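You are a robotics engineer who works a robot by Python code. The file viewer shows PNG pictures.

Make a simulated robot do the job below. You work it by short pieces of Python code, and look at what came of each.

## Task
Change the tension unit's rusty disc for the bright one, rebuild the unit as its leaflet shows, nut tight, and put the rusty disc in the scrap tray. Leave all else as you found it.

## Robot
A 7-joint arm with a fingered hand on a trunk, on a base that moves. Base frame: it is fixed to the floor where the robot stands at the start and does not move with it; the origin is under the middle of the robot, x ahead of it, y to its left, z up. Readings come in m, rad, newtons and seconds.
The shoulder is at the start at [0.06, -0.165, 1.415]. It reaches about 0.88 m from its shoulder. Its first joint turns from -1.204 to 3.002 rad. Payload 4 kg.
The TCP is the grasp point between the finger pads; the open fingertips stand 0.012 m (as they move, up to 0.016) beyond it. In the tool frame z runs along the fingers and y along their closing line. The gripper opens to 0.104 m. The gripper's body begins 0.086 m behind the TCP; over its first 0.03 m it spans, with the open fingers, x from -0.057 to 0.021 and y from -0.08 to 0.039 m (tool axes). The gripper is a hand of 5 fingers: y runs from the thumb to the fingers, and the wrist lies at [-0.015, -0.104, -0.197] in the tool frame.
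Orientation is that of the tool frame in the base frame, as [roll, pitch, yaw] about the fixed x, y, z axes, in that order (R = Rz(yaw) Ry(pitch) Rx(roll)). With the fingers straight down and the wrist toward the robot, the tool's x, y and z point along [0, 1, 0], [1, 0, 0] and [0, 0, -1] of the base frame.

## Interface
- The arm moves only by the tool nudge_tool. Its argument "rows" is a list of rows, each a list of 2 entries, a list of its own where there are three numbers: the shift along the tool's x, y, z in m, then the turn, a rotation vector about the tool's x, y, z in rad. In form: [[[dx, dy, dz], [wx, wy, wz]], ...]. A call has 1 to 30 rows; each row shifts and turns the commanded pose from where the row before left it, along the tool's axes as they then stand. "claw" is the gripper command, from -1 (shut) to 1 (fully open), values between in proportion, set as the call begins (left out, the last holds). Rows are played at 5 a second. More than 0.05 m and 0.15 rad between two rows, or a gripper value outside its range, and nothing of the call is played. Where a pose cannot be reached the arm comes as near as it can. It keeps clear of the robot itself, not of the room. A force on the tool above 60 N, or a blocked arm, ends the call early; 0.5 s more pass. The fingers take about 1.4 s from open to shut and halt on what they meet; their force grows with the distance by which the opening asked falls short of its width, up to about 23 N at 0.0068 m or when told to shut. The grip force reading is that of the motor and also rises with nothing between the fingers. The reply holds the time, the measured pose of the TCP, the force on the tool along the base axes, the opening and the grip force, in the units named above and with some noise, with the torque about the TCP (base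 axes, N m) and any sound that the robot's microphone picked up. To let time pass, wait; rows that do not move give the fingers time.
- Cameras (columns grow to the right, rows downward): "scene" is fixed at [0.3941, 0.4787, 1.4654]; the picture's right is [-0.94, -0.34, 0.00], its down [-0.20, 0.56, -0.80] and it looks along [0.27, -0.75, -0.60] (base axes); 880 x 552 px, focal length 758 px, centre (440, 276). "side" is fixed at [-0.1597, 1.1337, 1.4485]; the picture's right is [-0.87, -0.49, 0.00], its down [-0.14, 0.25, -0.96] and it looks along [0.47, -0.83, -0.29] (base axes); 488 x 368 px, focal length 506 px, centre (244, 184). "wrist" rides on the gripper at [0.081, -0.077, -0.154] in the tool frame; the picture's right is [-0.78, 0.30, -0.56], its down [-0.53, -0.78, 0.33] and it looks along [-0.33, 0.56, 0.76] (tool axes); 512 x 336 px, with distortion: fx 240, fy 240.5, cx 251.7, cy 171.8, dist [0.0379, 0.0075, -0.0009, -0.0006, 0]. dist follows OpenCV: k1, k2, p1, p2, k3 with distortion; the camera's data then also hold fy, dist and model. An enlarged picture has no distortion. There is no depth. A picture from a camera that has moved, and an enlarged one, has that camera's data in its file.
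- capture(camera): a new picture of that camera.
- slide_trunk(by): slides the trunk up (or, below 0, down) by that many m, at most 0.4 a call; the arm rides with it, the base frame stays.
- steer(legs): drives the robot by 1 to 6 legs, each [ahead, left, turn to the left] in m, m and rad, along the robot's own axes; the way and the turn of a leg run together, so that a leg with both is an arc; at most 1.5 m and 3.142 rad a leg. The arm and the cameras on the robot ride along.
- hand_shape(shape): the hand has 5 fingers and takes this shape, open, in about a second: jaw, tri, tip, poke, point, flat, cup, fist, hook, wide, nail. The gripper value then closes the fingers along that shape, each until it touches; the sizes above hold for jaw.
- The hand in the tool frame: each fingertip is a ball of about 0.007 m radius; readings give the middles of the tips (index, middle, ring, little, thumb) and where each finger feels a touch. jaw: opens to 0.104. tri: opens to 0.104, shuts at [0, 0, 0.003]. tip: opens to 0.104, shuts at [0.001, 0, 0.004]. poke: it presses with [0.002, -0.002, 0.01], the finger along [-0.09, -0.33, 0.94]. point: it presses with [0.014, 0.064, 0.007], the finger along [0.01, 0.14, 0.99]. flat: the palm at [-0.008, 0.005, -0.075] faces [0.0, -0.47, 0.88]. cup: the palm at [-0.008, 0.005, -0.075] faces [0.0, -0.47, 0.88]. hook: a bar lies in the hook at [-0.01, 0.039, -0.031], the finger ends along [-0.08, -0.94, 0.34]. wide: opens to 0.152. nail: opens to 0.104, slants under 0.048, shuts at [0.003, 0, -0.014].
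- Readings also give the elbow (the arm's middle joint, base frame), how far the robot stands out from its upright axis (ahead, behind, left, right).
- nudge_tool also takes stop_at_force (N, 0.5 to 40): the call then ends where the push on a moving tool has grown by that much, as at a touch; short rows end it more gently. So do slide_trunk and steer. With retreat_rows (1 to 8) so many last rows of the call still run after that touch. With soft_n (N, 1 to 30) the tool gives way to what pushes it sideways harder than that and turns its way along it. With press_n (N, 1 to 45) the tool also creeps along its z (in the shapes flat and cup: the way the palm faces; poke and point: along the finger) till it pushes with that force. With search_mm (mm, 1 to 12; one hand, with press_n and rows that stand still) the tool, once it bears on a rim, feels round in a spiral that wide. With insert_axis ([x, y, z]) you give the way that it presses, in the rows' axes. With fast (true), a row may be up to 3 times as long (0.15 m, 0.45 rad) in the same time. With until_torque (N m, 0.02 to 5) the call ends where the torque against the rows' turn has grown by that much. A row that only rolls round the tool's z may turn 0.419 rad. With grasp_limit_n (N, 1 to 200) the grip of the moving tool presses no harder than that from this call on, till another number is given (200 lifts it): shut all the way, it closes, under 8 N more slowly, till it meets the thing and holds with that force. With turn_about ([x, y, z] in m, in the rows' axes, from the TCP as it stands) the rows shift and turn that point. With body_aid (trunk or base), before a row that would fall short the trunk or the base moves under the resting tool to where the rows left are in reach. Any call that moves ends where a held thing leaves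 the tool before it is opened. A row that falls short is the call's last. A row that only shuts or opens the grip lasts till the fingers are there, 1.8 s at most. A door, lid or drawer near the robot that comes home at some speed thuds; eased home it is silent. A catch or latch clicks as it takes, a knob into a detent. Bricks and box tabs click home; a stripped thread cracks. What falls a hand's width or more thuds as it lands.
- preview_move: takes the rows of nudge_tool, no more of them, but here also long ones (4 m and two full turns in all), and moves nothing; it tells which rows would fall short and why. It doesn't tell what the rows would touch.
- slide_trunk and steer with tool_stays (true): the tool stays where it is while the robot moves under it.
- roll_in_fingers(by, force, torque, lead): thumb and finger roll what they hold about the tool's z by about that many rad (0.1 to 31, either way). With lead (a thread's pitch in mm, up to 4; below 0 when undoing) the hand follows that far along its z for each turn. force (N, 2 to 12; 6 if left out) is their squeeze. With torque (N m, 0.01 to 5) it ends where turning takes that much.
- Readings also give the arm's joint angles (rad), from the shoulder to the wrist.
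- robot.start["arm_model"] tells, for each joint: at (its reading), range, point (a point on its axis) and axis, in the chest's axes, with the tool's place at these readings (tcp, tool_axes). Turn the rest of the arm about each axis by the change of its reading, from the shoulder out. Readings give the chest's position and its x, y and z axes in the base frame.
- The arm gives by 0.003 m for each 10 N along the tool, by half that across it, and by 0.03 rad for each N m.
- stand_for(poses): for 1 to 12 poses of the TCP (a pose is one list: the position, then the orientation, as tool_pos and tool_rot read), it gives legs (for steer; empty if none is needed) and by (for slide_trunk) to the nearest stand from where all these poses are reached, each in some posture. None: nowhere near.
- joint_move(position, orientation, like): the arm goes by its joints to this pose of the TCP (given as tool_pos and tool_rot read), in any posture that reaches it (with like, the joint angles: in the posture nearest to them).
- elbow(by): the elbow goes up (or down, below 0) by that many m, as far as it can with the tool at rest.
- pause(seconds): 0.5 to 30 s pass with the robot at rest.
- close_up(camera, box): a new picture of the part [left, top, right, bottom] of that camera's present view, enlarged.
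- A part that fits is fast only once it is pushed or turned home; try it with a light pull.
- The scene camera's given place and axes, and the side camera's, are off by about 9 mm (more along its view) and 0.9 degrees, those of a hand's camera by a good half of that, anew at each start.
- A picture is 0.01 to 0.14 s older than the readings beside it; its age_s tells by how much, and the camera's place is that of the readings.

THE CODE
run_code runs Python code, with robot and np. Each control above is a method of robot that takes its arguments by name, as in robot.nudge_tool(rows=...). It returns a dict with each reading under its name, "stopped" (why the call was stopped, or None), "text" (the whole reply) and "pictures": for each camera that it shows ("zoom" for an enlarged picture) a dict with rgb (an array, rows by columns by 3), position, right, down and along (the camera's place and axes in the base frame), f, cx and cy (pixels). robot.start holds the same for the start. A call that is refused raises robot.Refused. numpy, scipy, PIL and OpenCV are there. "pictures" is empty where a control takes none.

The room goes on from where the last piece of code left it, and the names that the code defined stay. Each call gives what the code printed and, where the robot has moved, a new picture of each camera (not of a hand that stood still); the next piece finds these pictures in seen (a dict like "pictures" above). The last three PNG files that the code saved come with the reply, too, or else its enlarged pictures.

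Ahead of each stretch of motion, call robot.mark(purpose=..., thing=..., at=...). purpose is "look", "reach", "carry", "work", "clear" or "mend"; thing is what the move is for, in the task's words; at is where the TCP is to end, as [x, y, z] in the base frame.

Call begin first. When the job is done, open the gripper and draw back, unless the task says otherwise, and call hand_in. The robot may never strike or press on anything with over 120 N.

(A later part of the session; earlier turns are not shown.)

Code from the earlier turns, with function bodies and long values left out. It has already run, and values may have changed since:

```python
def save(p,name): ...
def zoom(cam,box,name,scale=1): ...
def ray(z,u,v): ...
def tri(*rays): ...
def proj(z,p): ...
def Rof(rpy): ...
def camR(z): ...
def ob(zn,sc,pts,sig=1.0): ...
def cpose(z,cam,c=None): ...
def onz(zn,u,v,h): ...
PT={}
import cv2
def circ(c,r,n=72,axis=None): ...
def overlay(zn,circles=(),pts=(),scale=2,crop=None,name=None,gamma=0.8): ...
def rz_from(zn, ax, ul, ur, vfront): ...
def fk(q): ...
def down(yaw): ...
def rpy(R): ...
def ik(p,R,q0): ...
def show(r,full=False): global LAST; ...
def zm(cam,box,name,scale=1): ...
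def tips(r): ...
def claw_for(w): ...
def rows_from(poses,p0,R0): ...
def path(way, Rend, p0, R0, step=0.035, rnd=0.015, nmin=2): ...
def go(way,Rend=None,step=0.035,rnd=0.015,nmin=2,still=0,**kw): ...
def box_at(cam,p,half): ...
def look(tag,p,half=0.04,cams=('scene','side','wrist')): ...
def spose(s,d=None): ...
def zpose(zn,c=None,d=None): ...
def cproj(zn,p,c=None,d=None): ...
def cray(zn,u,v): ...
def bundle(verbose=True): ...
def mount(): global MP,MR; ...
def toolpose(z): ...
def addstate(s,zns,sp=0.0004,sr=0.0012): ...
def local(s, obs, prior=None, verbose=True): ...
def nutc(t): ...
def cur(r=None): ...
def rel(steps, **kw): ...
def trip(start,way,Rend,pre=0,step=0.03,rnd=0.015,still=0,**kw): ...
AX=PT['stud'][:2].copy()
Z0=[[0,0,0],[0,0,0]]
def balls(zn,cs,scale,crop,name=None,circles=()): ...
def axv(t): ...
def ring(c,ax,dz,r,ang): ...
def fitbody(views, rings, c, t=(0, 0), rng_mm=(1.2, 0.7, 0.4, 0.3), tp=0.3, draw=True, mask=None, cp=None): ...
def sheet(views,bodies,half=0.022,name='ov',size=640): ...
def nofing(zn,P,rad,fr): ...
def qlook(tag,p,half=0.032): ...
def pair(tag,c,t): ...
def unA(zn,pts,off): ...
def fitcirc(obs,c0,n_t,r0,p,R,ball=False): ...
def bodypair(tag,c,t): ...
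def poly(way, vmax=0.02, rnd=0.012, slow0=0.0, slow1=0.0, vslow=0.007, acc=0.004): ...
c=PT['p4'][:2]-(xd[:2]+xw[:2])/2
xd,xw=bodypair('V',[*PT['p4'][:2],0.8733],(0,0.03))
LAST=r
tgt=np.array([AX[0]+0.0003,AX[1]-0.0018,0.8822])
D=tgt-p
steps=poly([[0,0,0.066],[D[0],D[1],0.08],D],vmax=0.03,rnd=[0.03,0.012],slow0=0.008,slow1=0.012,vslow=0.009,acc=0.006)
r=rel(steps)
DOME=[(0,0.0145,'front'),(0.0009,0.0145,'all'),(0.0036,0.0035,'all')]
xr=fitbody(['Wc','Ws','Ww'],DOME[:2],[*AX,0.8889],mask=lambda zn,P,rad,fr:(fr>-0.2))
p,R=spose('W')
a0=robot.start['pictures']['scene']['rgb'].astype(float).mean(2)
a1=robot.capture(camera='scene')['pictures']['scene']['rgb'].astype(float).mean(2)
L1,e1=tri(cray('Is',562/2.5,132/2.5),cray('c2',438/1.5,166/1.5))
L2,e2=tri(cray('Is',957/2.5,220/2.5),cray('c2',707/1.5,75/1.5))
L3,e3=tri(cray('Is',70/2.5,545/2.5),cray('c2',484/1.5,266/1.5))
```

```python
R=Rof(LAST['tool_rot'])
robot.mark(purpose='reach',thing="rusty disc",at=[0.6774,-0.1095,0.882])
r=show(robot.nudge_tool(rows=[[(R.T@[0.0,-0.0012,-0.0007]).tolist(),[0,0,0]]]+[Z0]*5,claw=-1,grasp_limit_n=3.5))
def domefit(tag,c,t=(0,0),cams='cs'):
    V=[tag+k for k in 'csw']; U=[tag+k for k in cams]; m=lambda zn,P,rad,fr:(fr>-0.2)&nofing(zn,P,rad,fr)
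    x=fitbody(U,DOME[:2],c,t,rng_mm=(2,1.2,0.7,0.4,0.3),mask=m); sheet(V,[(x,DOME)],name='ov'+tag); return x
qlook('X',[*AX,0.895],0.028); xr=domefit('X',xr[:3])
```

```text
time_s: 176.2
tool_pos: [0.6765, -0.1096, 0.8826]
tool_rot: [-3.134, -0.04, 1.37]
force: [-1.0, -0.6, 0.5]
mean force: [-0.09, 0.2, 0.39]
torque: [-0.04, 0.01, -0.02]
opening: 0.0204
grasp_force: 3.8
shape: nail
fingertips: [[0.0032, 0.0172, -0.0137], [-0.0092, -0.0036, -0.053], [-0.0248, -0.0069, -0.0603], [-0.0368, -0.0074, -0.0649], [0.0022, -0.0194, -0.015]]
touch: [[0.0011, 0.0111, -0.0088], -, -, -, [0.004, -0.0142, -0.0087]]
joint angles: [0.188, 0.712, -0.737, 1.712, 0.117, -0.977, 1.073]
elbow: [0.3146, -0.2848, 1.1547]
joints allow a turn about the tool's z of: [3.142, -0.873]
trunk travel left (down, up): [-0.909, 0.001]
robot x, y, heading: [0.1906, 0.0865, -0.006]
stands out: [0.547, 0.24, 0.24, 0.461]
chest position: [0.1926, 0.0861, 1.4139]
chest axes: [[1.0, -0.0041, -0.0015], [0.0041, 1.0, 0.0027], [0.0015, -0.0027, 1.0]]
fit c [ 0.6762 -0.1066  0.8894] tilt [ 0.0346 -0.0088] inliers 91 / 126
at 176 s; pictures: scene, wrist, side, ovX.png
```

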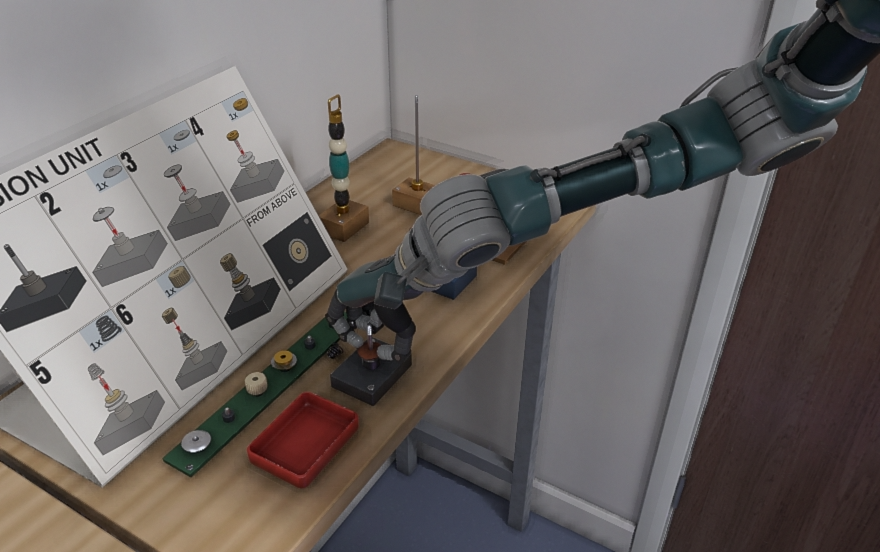

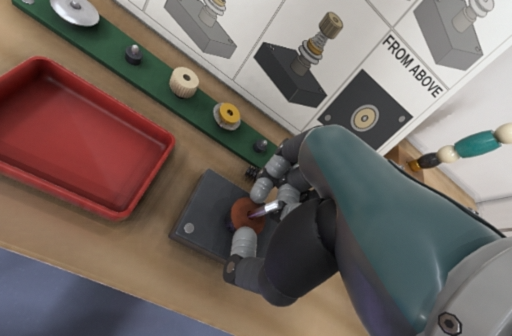

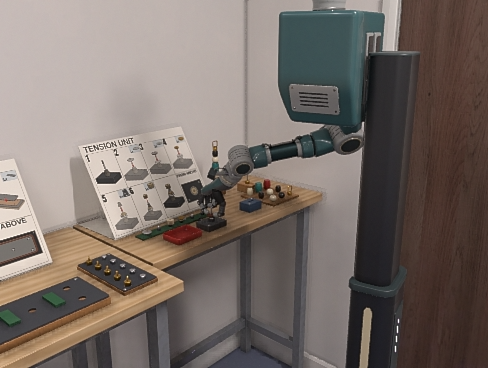

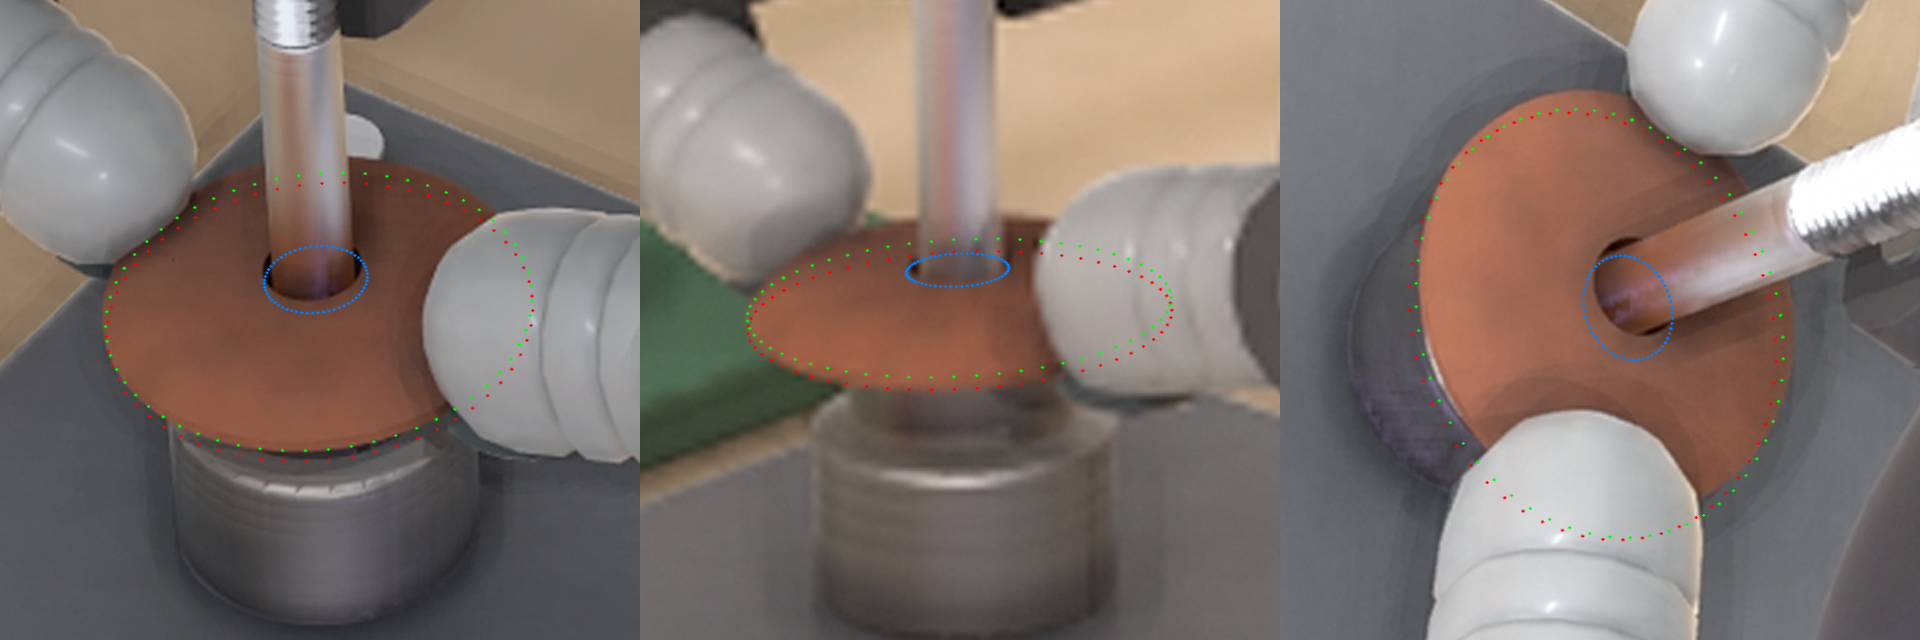

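```python
robot.mark(purpose='carry',thing="rusty disc",at=[0.677,-0.1096,0.9086])
r=rel([[0,0,0.002],[0,0,0.004],[0,0,0.006],[0,0,0.006],[0,0,0.005],[0,0,0.003]])
look('Y',[*AX,0.918],0.028); addstate('Y',['Yw'])
```

```text
time_s: 177.7
tool_pos: [0.6767, -0.1104, 0.9072]
tool_rot: [-3.134, -0.04, 1.37]
force: [-1.0, -0.1, -0.1]
torque: [-0.01, -0.04, -0.02]
opening: 0.0199
grasp_force: 3.8
shape: nail
fingertips: [[0.0032, 0.0172, -0.0137], [-0.0087, -0.0041, -0.0537], [-0.0253, -0.0052, -0.0607], [-0.0376, -0.0075, -0.0669], [0.0024, -0.0193, -0.0149]]
touch: [[0.0013, 0.0132, -0.0088], -, -, -, [0.0035, -0.0138, -0.0094]]
joint angles: [0.197, 0.742, -0.717, 1.785, 0.154, -1.038, 1.061]
elbow: [0.3159, -0.2965, 1.1615]
joints allow a turn about the tool's z of: [3.316, -0.873]
trunk travel left (down, up): [-0.909, 0.001]
robot x, y, heading: [0.1906, 0.0865, -0.006]
stands out: [0.547, 0.24, 0.24, 0.469]
chest position: [0.1926, 0.0861, 1.4139]
chest axes: [[1.0, -0.0041, -0.0015], [0.0041, 1.0, 0.0027], [0.0014, -0.0028, 1.0]]
stopped: None
Yc {'f': 8272.4, 'cx': 1209.1, 'cy': -320.7} (552, 880, 3)
Ys {'f': 8088.6, 'cx': 768.0, 'cy': -172.8} (368, 488, 3)
Yw {'f': 1052.4, 'cx': 260.3, 'cy': -15.7} (333, 512, 3)
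at 178 s; pictures: scene, wrist, side, Yc.png, Ys.png, Yw.png
```

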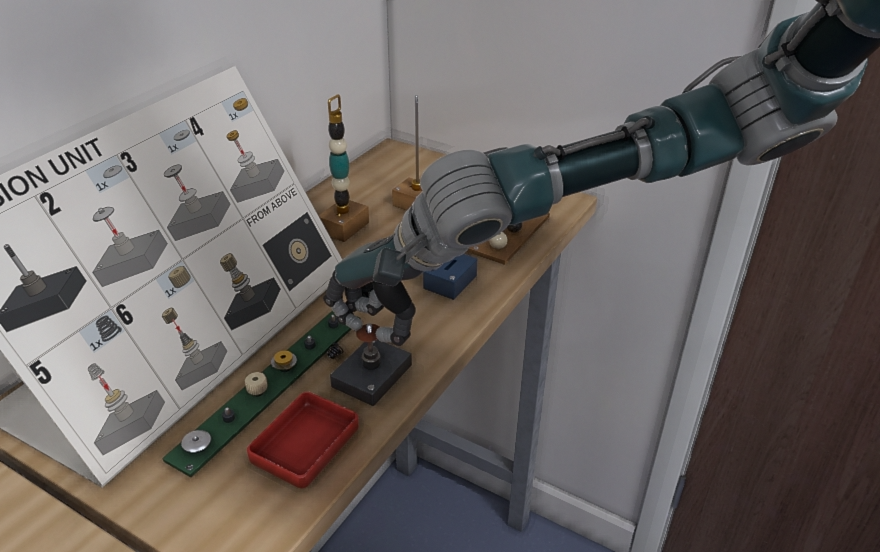

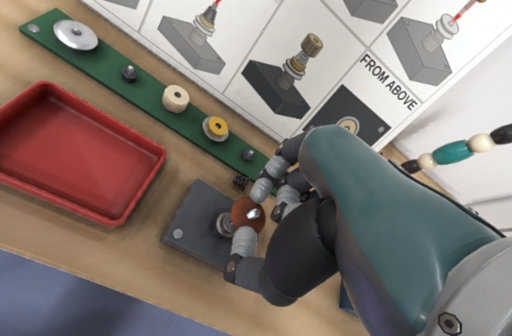

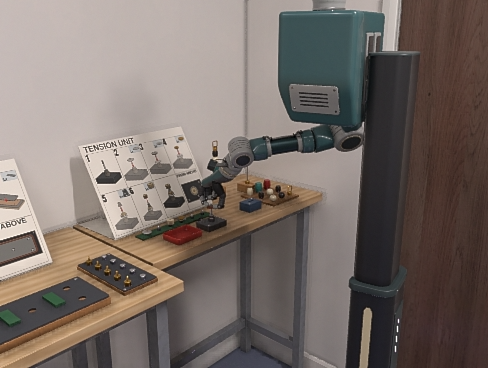

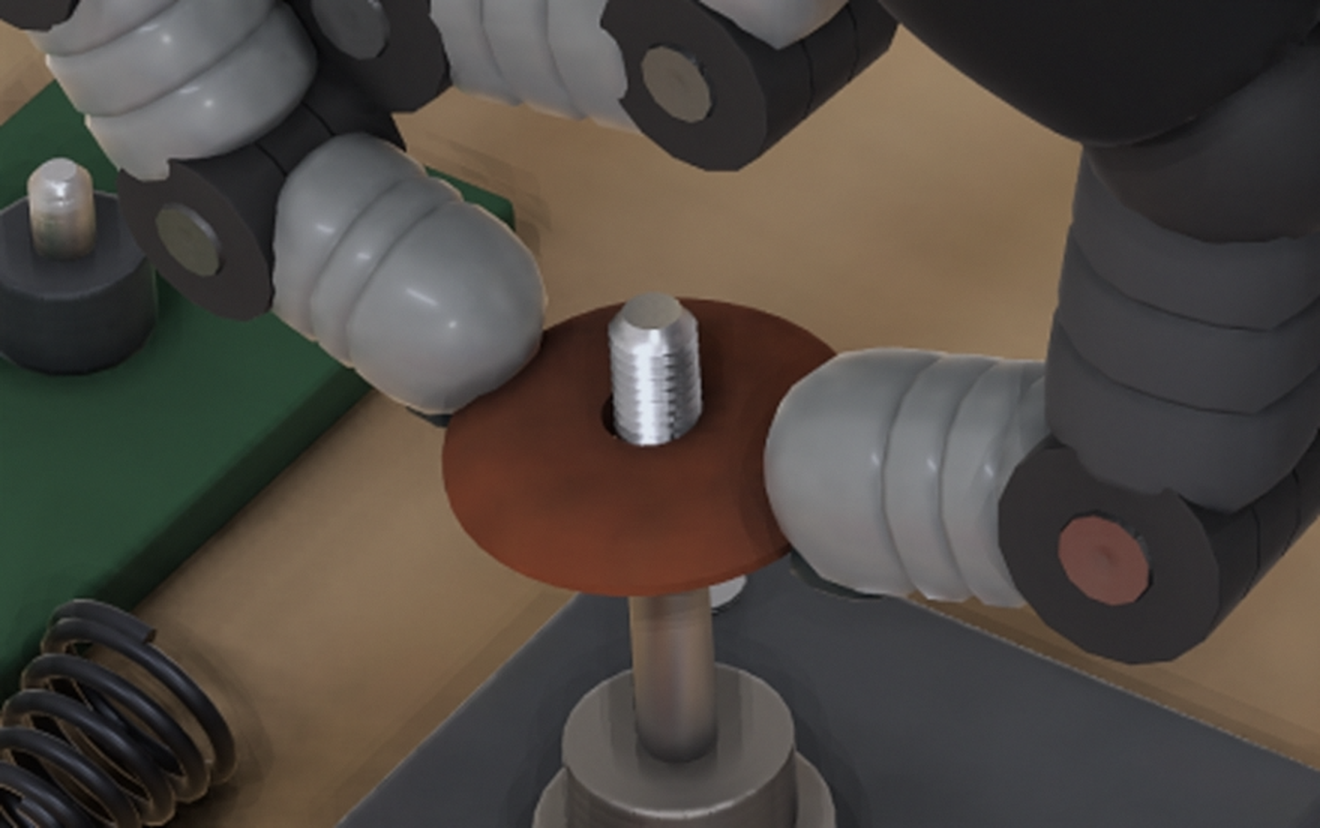

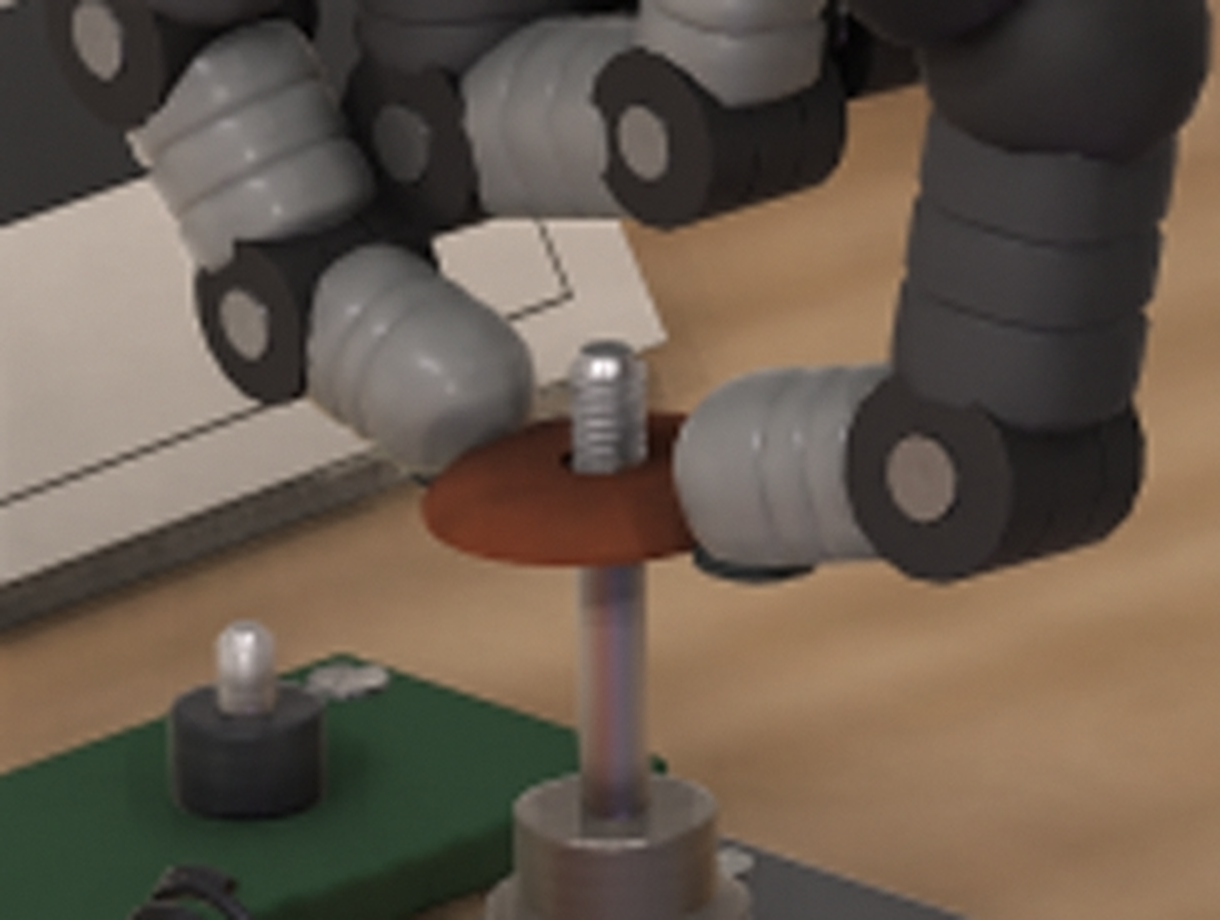

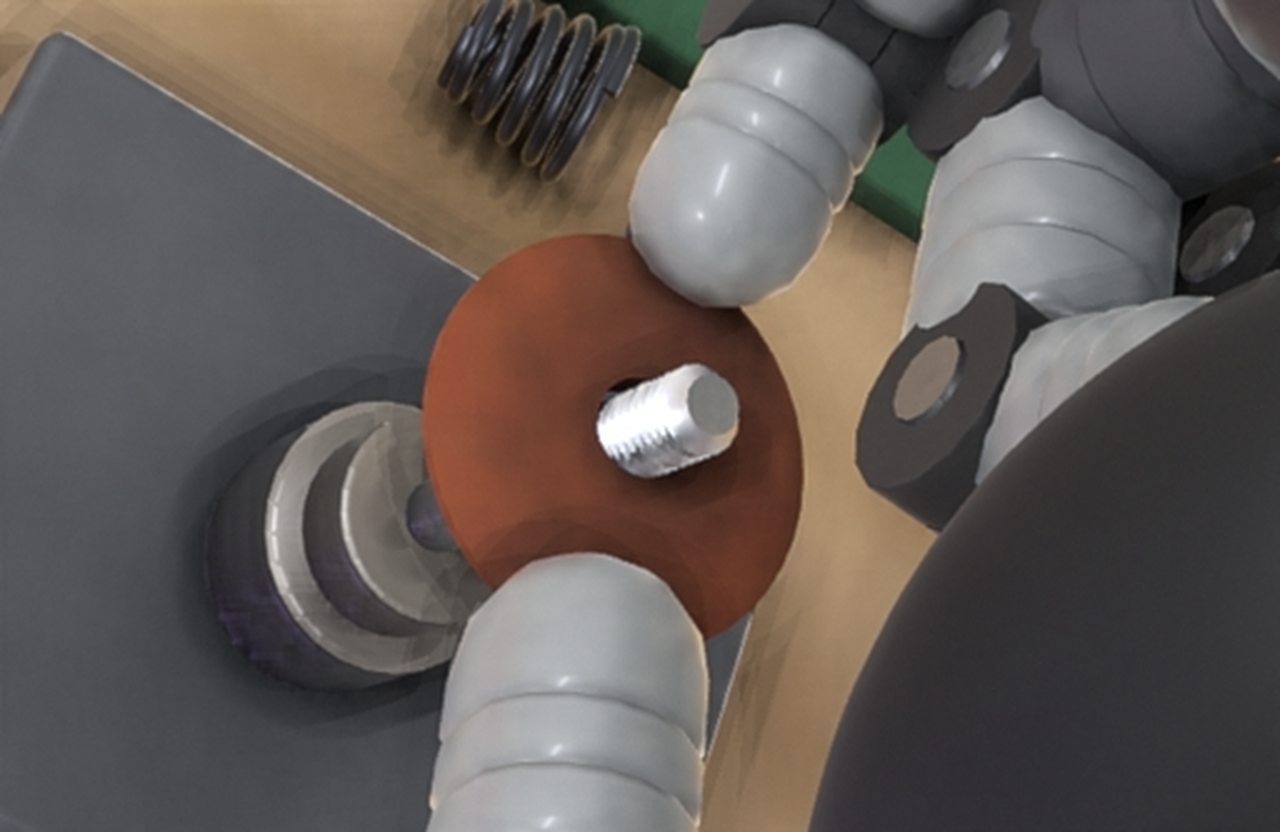

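```python
cs_=[onz('c2',u/1.5,v/1.5,0.868) for u,v in [(750,420),(965,512),(730,778),(500,660)]]; TR=np.mean(cs_,0); print(TR)
p,_=cur(); tgt=np.array([TR[0],TR[1]-0.002,0.865]); D=tgt-p
steps=poly([[0,0,0.036],[D[0],D[1],0.012],D],vmax=0.025,rnd=[0.014,0.04],slow0=0.014,slow1=0.004,vslow=0.007,acc=0.005); print(len(steps))
robot.mark(purpose='carry',thing="rusty disc",at=tgt.tolist())
r=rel(steps)
look('Z',[TR[0],TR[1],0.872],0.05); addstate('Z',['Zw'])
```

```text
[0.7025 0.009  0.868 ]
14
time_s: 181.0
tool_pos: [0.702, 0.0066, 0.867]
tool_rot: [-3.134, -0.042, 1.371]
force: [0.2, -0.8, -0.6]
torque: [0.03, 0.01, -0.02]
opening: 0.0199
grasp_force: 3.5
shape: nail
fingertips: [[0.0032, 0.0172, -0.0137], [-0.0087, -0.0041, -0.0537], [-0.0253, -0.0052, -0.0607], [-0.0376, -0.0075, -0.0669], [0.0024, -0.0193, -0.0149]]
touch: [[0.0012, 0.0132, -0.0089], -, -, -, [0.0039, -0.0147, -0.0078]]
joint angles: [0.304, 0.424, -0.85, 1.56, -0.045, -1.096, 1.129]
elbow: [0.3581, -0.2049, 1.1168]
joints allow a turn about the tool's z of: [2.618, -1.047]
trunk travel left (down, up): [-0.909, 0.001]
robot x, y, heading: [0.1906, 0.0865, -0.006]
stands out: [0.572, 0.24, 0.24, 0.373]
chest position: [0.1941, 0.0872, 1.4132]
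chest axes: [[1.0, -0.0041, -0.0019], [0.0041, 1.0, 0.0019], [0.0019, -0.0019, 1.0]]
stopped: None
Zc {'f': 4324.2, 'cx': 1216.4, 'cy': -595.9} (552, 880, 3)
Zs {'f': 5570.0, 'cx': 918.3, 'cy': -331.6} (368, 488, 3)
Zw {'f': 605.6, 'cx': 269.7, 'cy': 58.1} (333, 512, 3)
at 181 s; pictures: scene, wrist, side, Zc.png, Zs.png, Zw.png
```

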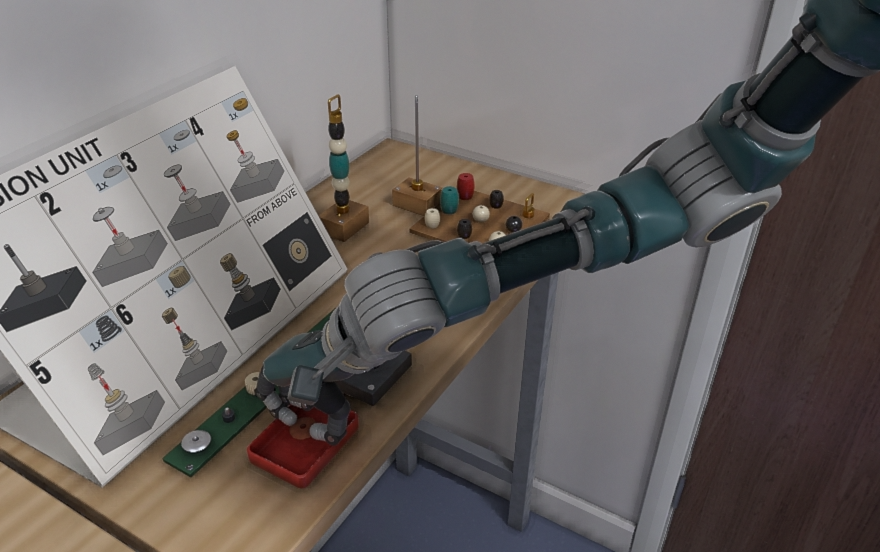

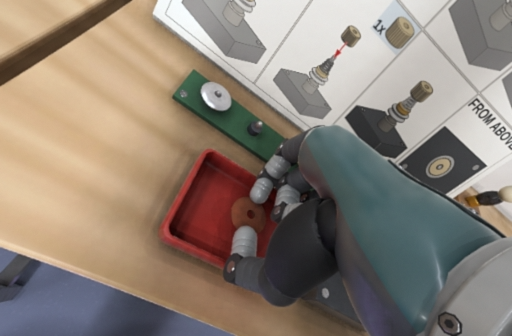

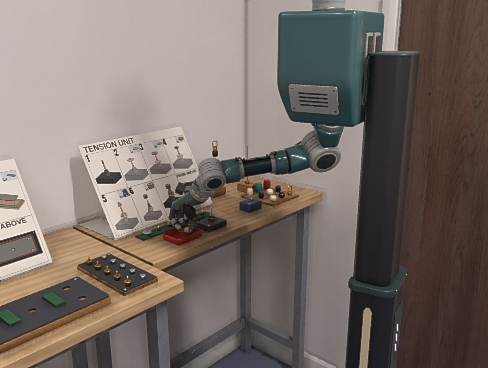

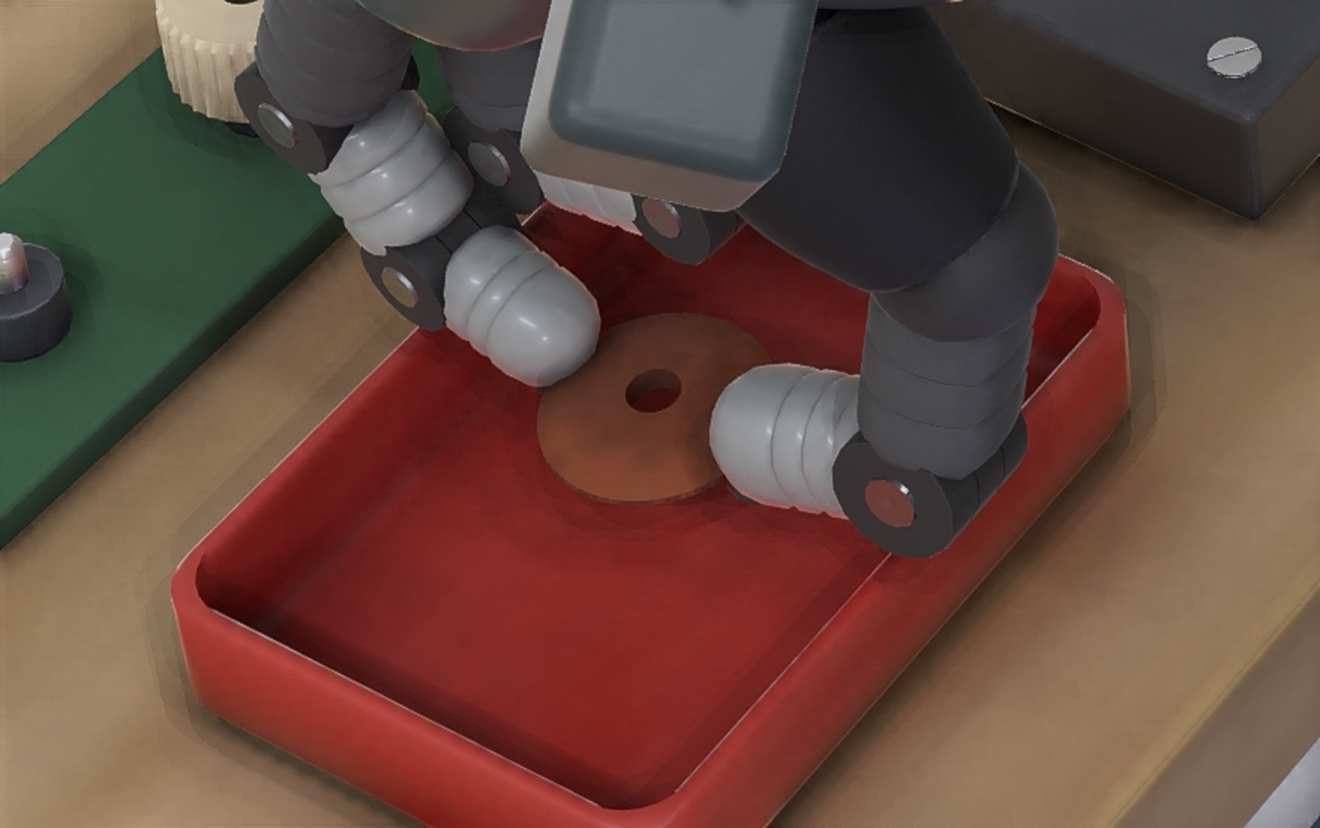

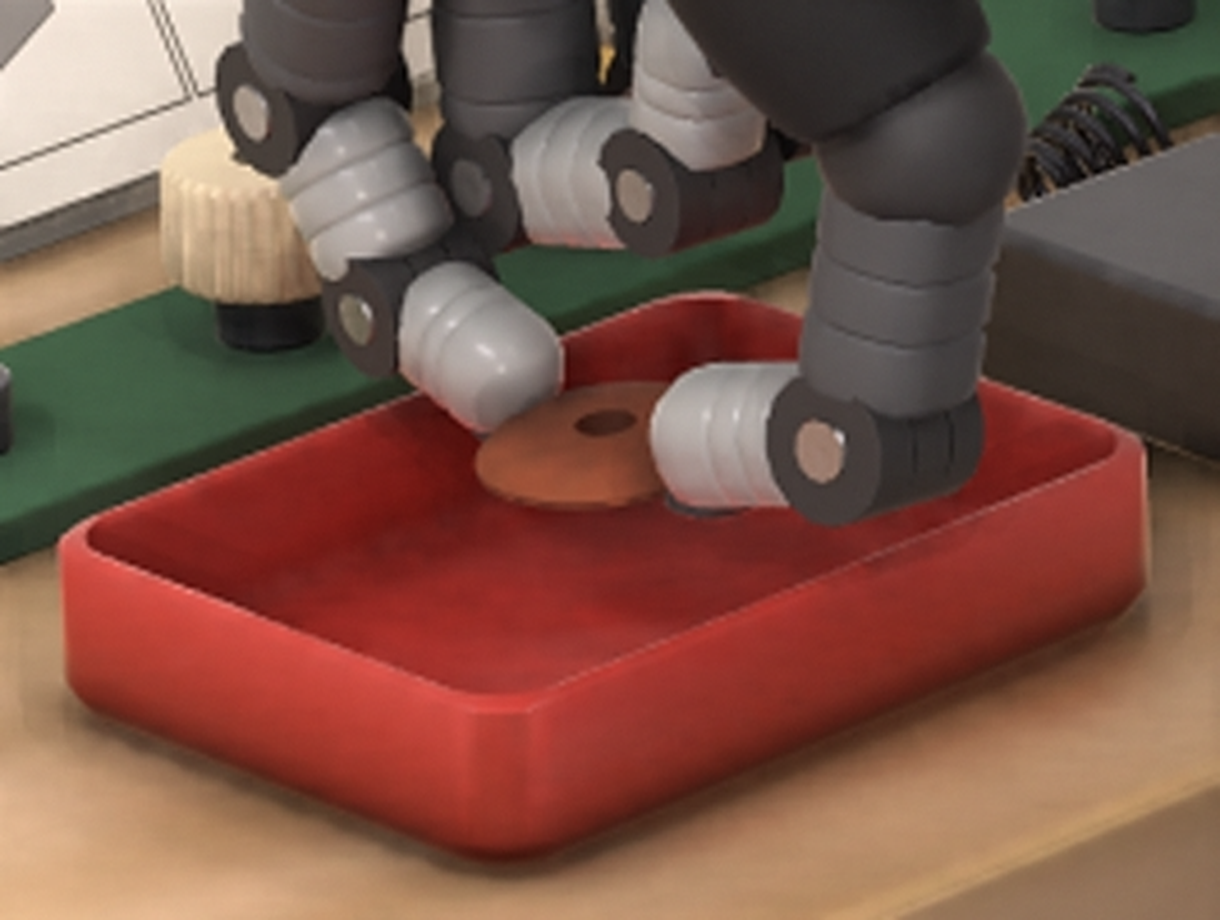

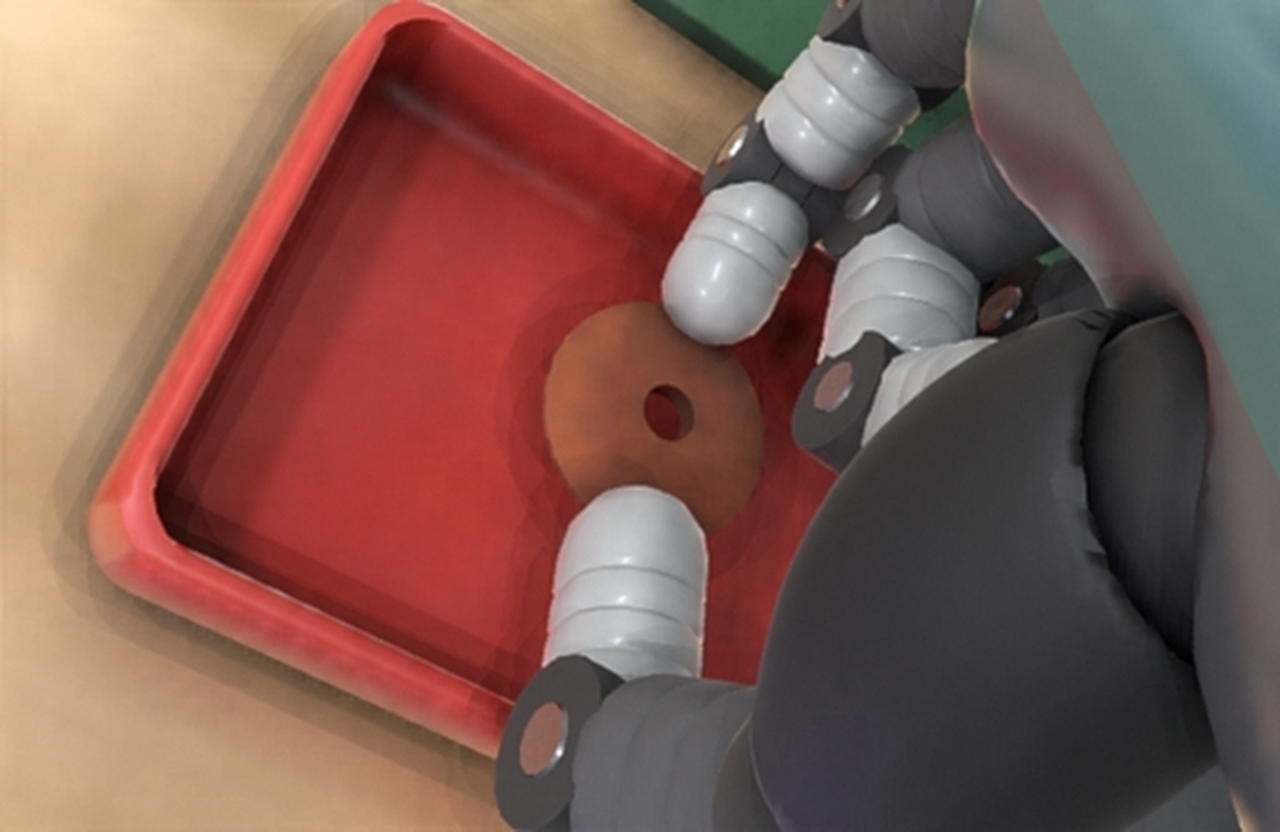

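```python
o=local('Z',{'Zc':(1.5,dict(h=(653,390),us=(1234,57))),'Zs':(2.5,dict(h=(606,423))),'Zw':(2.5,dict(h=(668,412)))})
p=spose('Z')[0]
robot.mark(purpose='clear',thing="rusty disc",at=(p+[0,0,-0.003]).tolist())
R=Rof(LAST['tool_rot'])
r=robot.nudge_tool(rows=[[(R.T@[0,0,-0.002]).tolist(),[0,0,0]],[(R.T@[0,0,-0.001]).tolist(),[0,0,0]],Z0],claw=claw_for(0.037)); LAST=r; print(r['text'])
p=p+[0,0,-0.003]
B=tri(cray('d1',446,208),cray('Ew2',586/2.5,322/2.5))[0]; print('bright hole',B,PT['p1'])
tgt=np.array([B[0]+0.0002,B[1]-0.0018,0.8568]); D=tgt-p
steps=poly([[0,0,0.028],[D[0],D[1],0.026],D],vmax=0.03,rnd=[0.018,0.012],slow1=0.012,vslow=0.009,acc=0.006); print(len(steps))
robot.mark(purpose='reach',thing="bright disc",at=tgt.tolist())
r=rel(steps)
look('a',[B[0],B[1],0.872],0.032); addstate('a',['aw'])
```

```text
hand [0.7018 0.0075 0.8662] off [ 0.0004 -0.      0.0002  0.      0.     -0.    ] res [ 0.2  0.1  0.3 -0.2 -0.  -0.1  0.1 -0.2]
h [0.7028 0.0093 0.8763] tool [ 0.0024  0.0005 -0.01  ]
time_s: 182.0
tool_pos: [0.7021, 0.0069, 0.863]
tool_rot: [-3.134, -0.039, 1.37]
force: [-0.2, 0.2, -0.3]
torque: [0.01, 0.0, -0.01]
opening: 0.0359
grasp_force: 0.1
shape: nail
fingertips: [[0.0026, 0.0252, -0.0128], [-0.0088, -0.0044, -0.0499], [-0.0246, -0.005, -0.0602], [-0.0372, -0.0069, -0.065], [0.002, -0.0265, -0.0151]]
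joint angles: [0.302, 0.419, -0.852, 1.55, -0.051, -1.089, 1.131]
elbow: [0.3577, -0.2011, 1.1143]
joints allow a turn about the tool's z of: [2.618, -1.047]
trunk travel left (down, up): [-0.909, 0.001]
robot x, y, heading: [0.1906, 0.0865, -0.006]
stands out: [0.578, 0.24, 0.24, 0.372]
chest position: [0.194, 0.0872, 1.4132]
chest axes: [[1.0, -0.0041, -0.0018], [0.0041, 1.0, 0.002], [0.0018, -0.002, 1.0]]
bright hole [0.8034 0.054  0.8668] [0.8034 0.0541 0.8701]
11
time_s: 184.6
tool_pos: [0.8043, 0.0524, 0.8537]
tool_rot: [-3.134, -0.039, 1.37]
force: [0.4, -0.2, -0.7]
torque: [-0.03, 0.01, -0.01]
opening: 0.0363
grasp_force: 0.1
shape: nail
fingertips: [[0.0017, 0.0253, -0.0132], [-0.0096, -0.0048, -0.0471], [-0.025, -0.0079, -0.0551], [-0.0361, -0.0078, -0.0621], [0.0018, -0.0257, -0.0156]]
joint angles: [0.55, 0.175, -0.855, 1.079, -0.009, -0.956, 1.052]
elbow: [0.4374, -0.1228, 1.1299]
joints allow a turn about the tool's z of: [1.047, -0.873]
trunk travel left (down, up): [-0.909, 0.001]
robot x, y, heading: [0.1906, 0.0865, -0.006]
stands out: [0.68, 0.24, 0.24, 0.291]
chest position: [0.1953, 0.0883, 1.4127]
chest axes: [[1.0, -0.0041, -0.0026], [0.0041, 1.0, 0.0014], [0.0026, -0.0014, 1.0]]
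stopped: None
ac {'f': 6686.6, 'cx': 2603.0, 'cy': -1129.6} (552, 880, 3)
as {'f': 8088.6, 'cx': 1799.2, 'cy': -542.4} (368, 488, 3)
aw {'f': 889.3, 'cx': 238.2, 'cy': 13.1} (333, 512, 3)
at 185 s; pictures: scene, wrist, side, ac.png, as.png, aw.png
```

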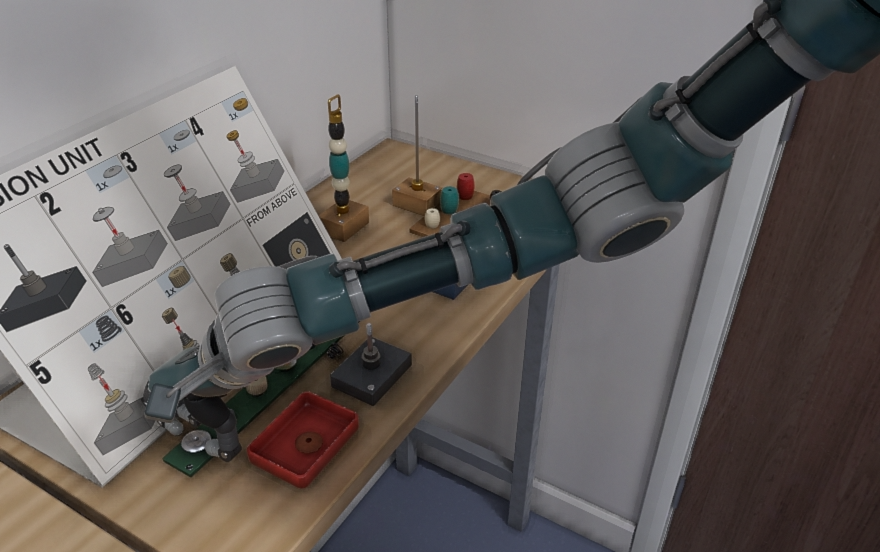

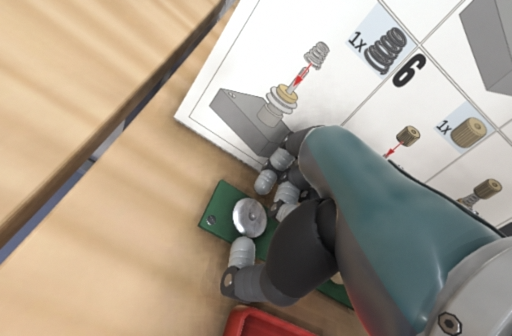

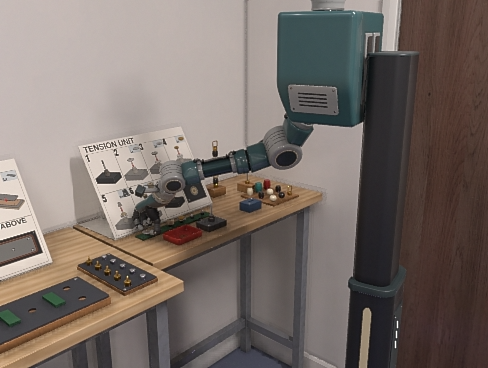

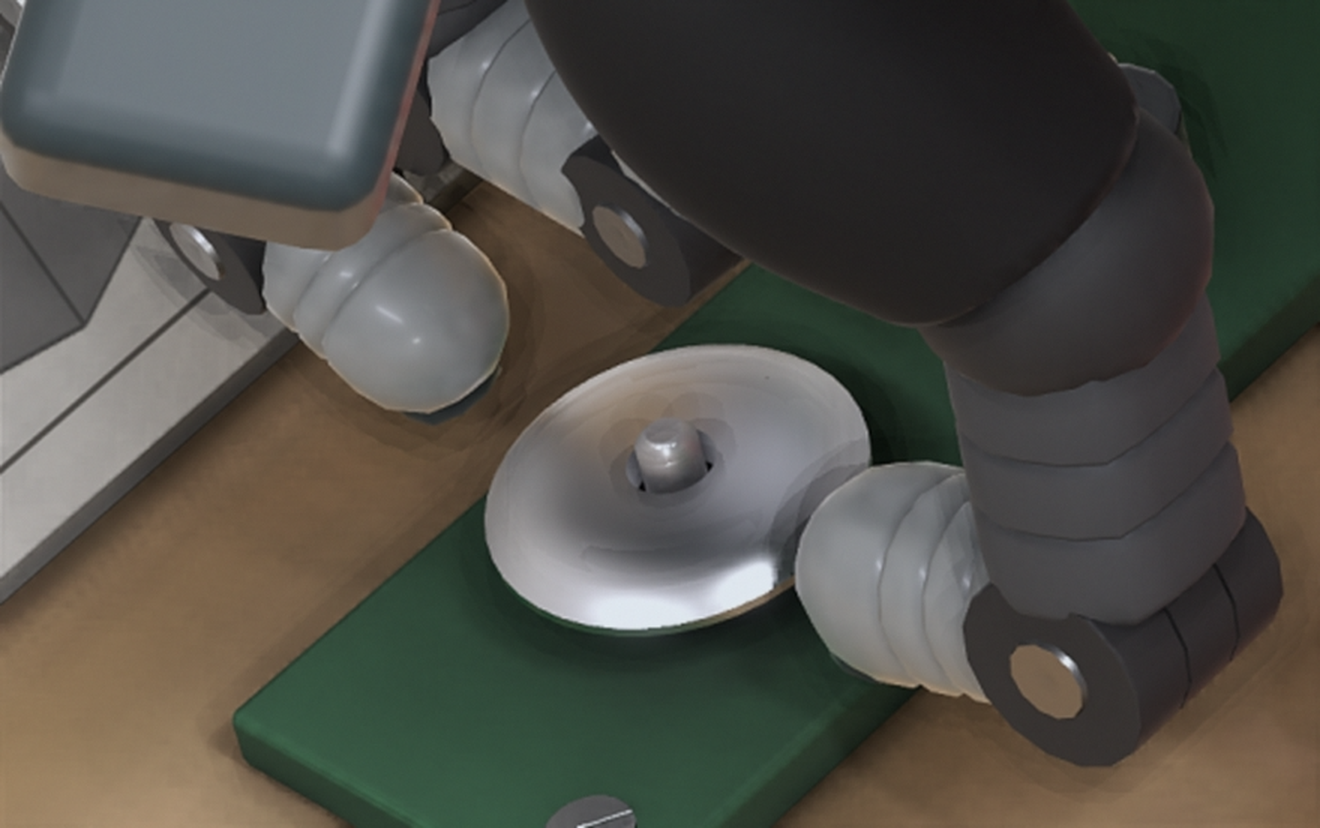

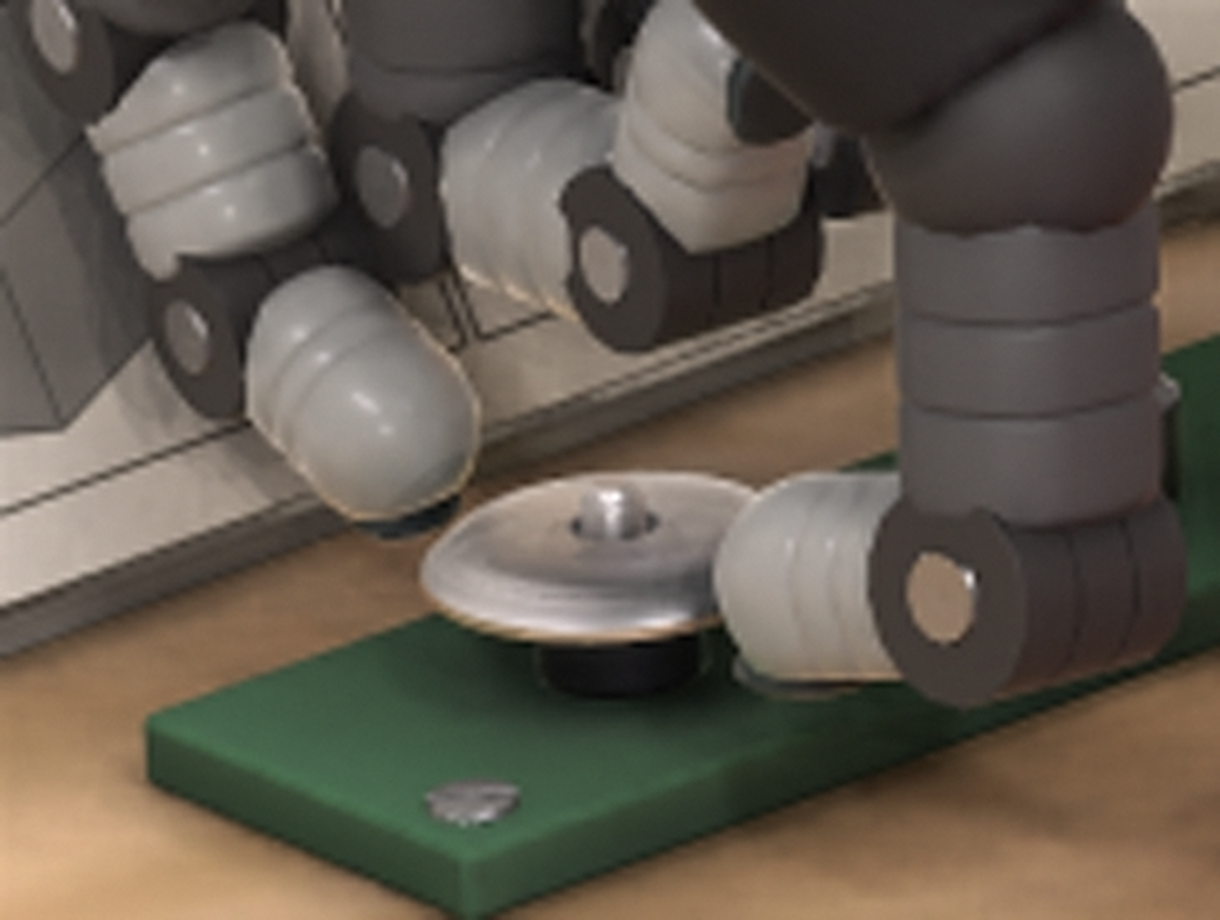

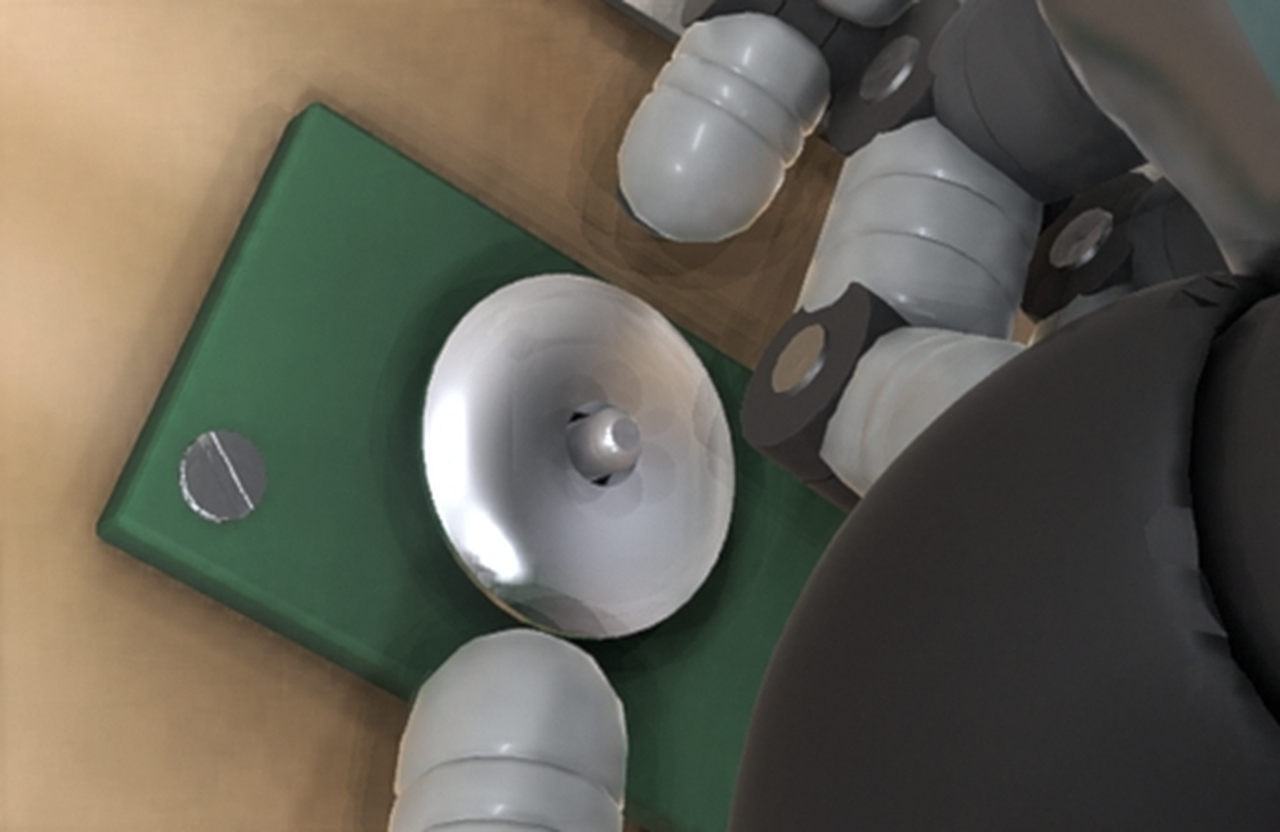

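```python
o=local('a',{'aw':(2.5,dict(p1=(624,434),ss1=(223,476),hm=(799,358))),'ac':(1.5,dict(ht=(1047,680),hm=(620,236))),'as':(2.5,dict(ht=(941,598),hm=(603,264)))})
p,R=spose('a'); print('rim bottom centre in tool',R.T@(np.array([B[0],B[1],0.8634])-p))
```

```text
hand [0.8043 0.0528 0.8548] off [-0.0005  0.0008 -0.0009 -0.0001 -0.0002 -0.0002] res [-0.5  0.6  0.2 -0.5 -0.3  0.1  0.1 -0.   0.1 -0.2 -0.2  0.  -0.2  0.1]
hm [0.8075 0.049  0.8853] tool [-0.0019  0.0036 -0.0306]
ht [0.7588 0.0694 0.8754] tool [ 0.0079 -0.0481 -0.0198]
rim bottom centre in tool [ 0.0013 -0.0012 -0.0085]
at 185 s; pictures: none, as the robot has not moved
```

```python
R=Rof(LAST['tool_rot'])
robot.mark(purpose='reach',thing="bright disc",at=[0.8034,0.0526,0.8564])
r=show(robot.nudge_tool(rows=[[(R.T@[-0.0009,-0.0002,0.0016]).tolist(),[0,0,0]]]+[Z0]*5,claw=-1,grasp_limit_n=3.5))
look('b',[B[0],B[1],0.87],0.028); addstate('b',['bw'])
```

```text
time_s: 186.2
tool_pos: [0.804, 0.0517, 0.8583]
tool_rot: [-3.134, -0.039, 1.37]
force: [0.7, -1.0, 2.9]
mean force: [0.46, -0.37, 1.15]
torque: [-0.01, 0.03, 0.0]
opening: 0.0201
grasp_force: 3.1
shape: nail
fingertips: [[0.003, 0.0174, -0.0133], [-0.0091, -0.0037, -0.0525], [-0.0243, -0.0071, -0.0596], [-0.0356, -0.0067, -0.0659], [0.002, -0.0184, -0.0151]]
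touch: [[0.0013, 0.0131, -0.007], -, -, -, [-0.0009, -0.0124, -0.0077]]
joint angles: [0.548, 0.18, -0.853, 1.096, -0.005, -0.967, 1.049]
elbow: [0.4386, -0.1197, 1.1296]
joints allow a turn about the tool's z of: [1.047, -0.873]
trunk travel left (down, up): [-0.909, 0.001]
robot x, y, heading: [0.1907, 0.0865, -0.006]
stands out: [0.673, 0.24, 0.24, 0.294]
chest position: [0.195, 0.0879, 1.4127]
chest axes: [[1.0, -0.0043, -0.0023], [0.0043, 1.0, 0.0016], [0.0023, -0.0016, 1.0]]
bc {'f': 7652.4, 'cx': 2911.9, 'cy': -1346.2} (552, 880, 3)
bs {'f': 8088.6, 'cx': 1797.6, 'cy': -552.0} (368, 488, 3)
bw {'f': 1045.7, 'cx': 259.7, 'cy': -19.5} (333, 512, 3)
at 186 s; pictures: scene, wrist, side, bc.png, bs.png, bw.png
```

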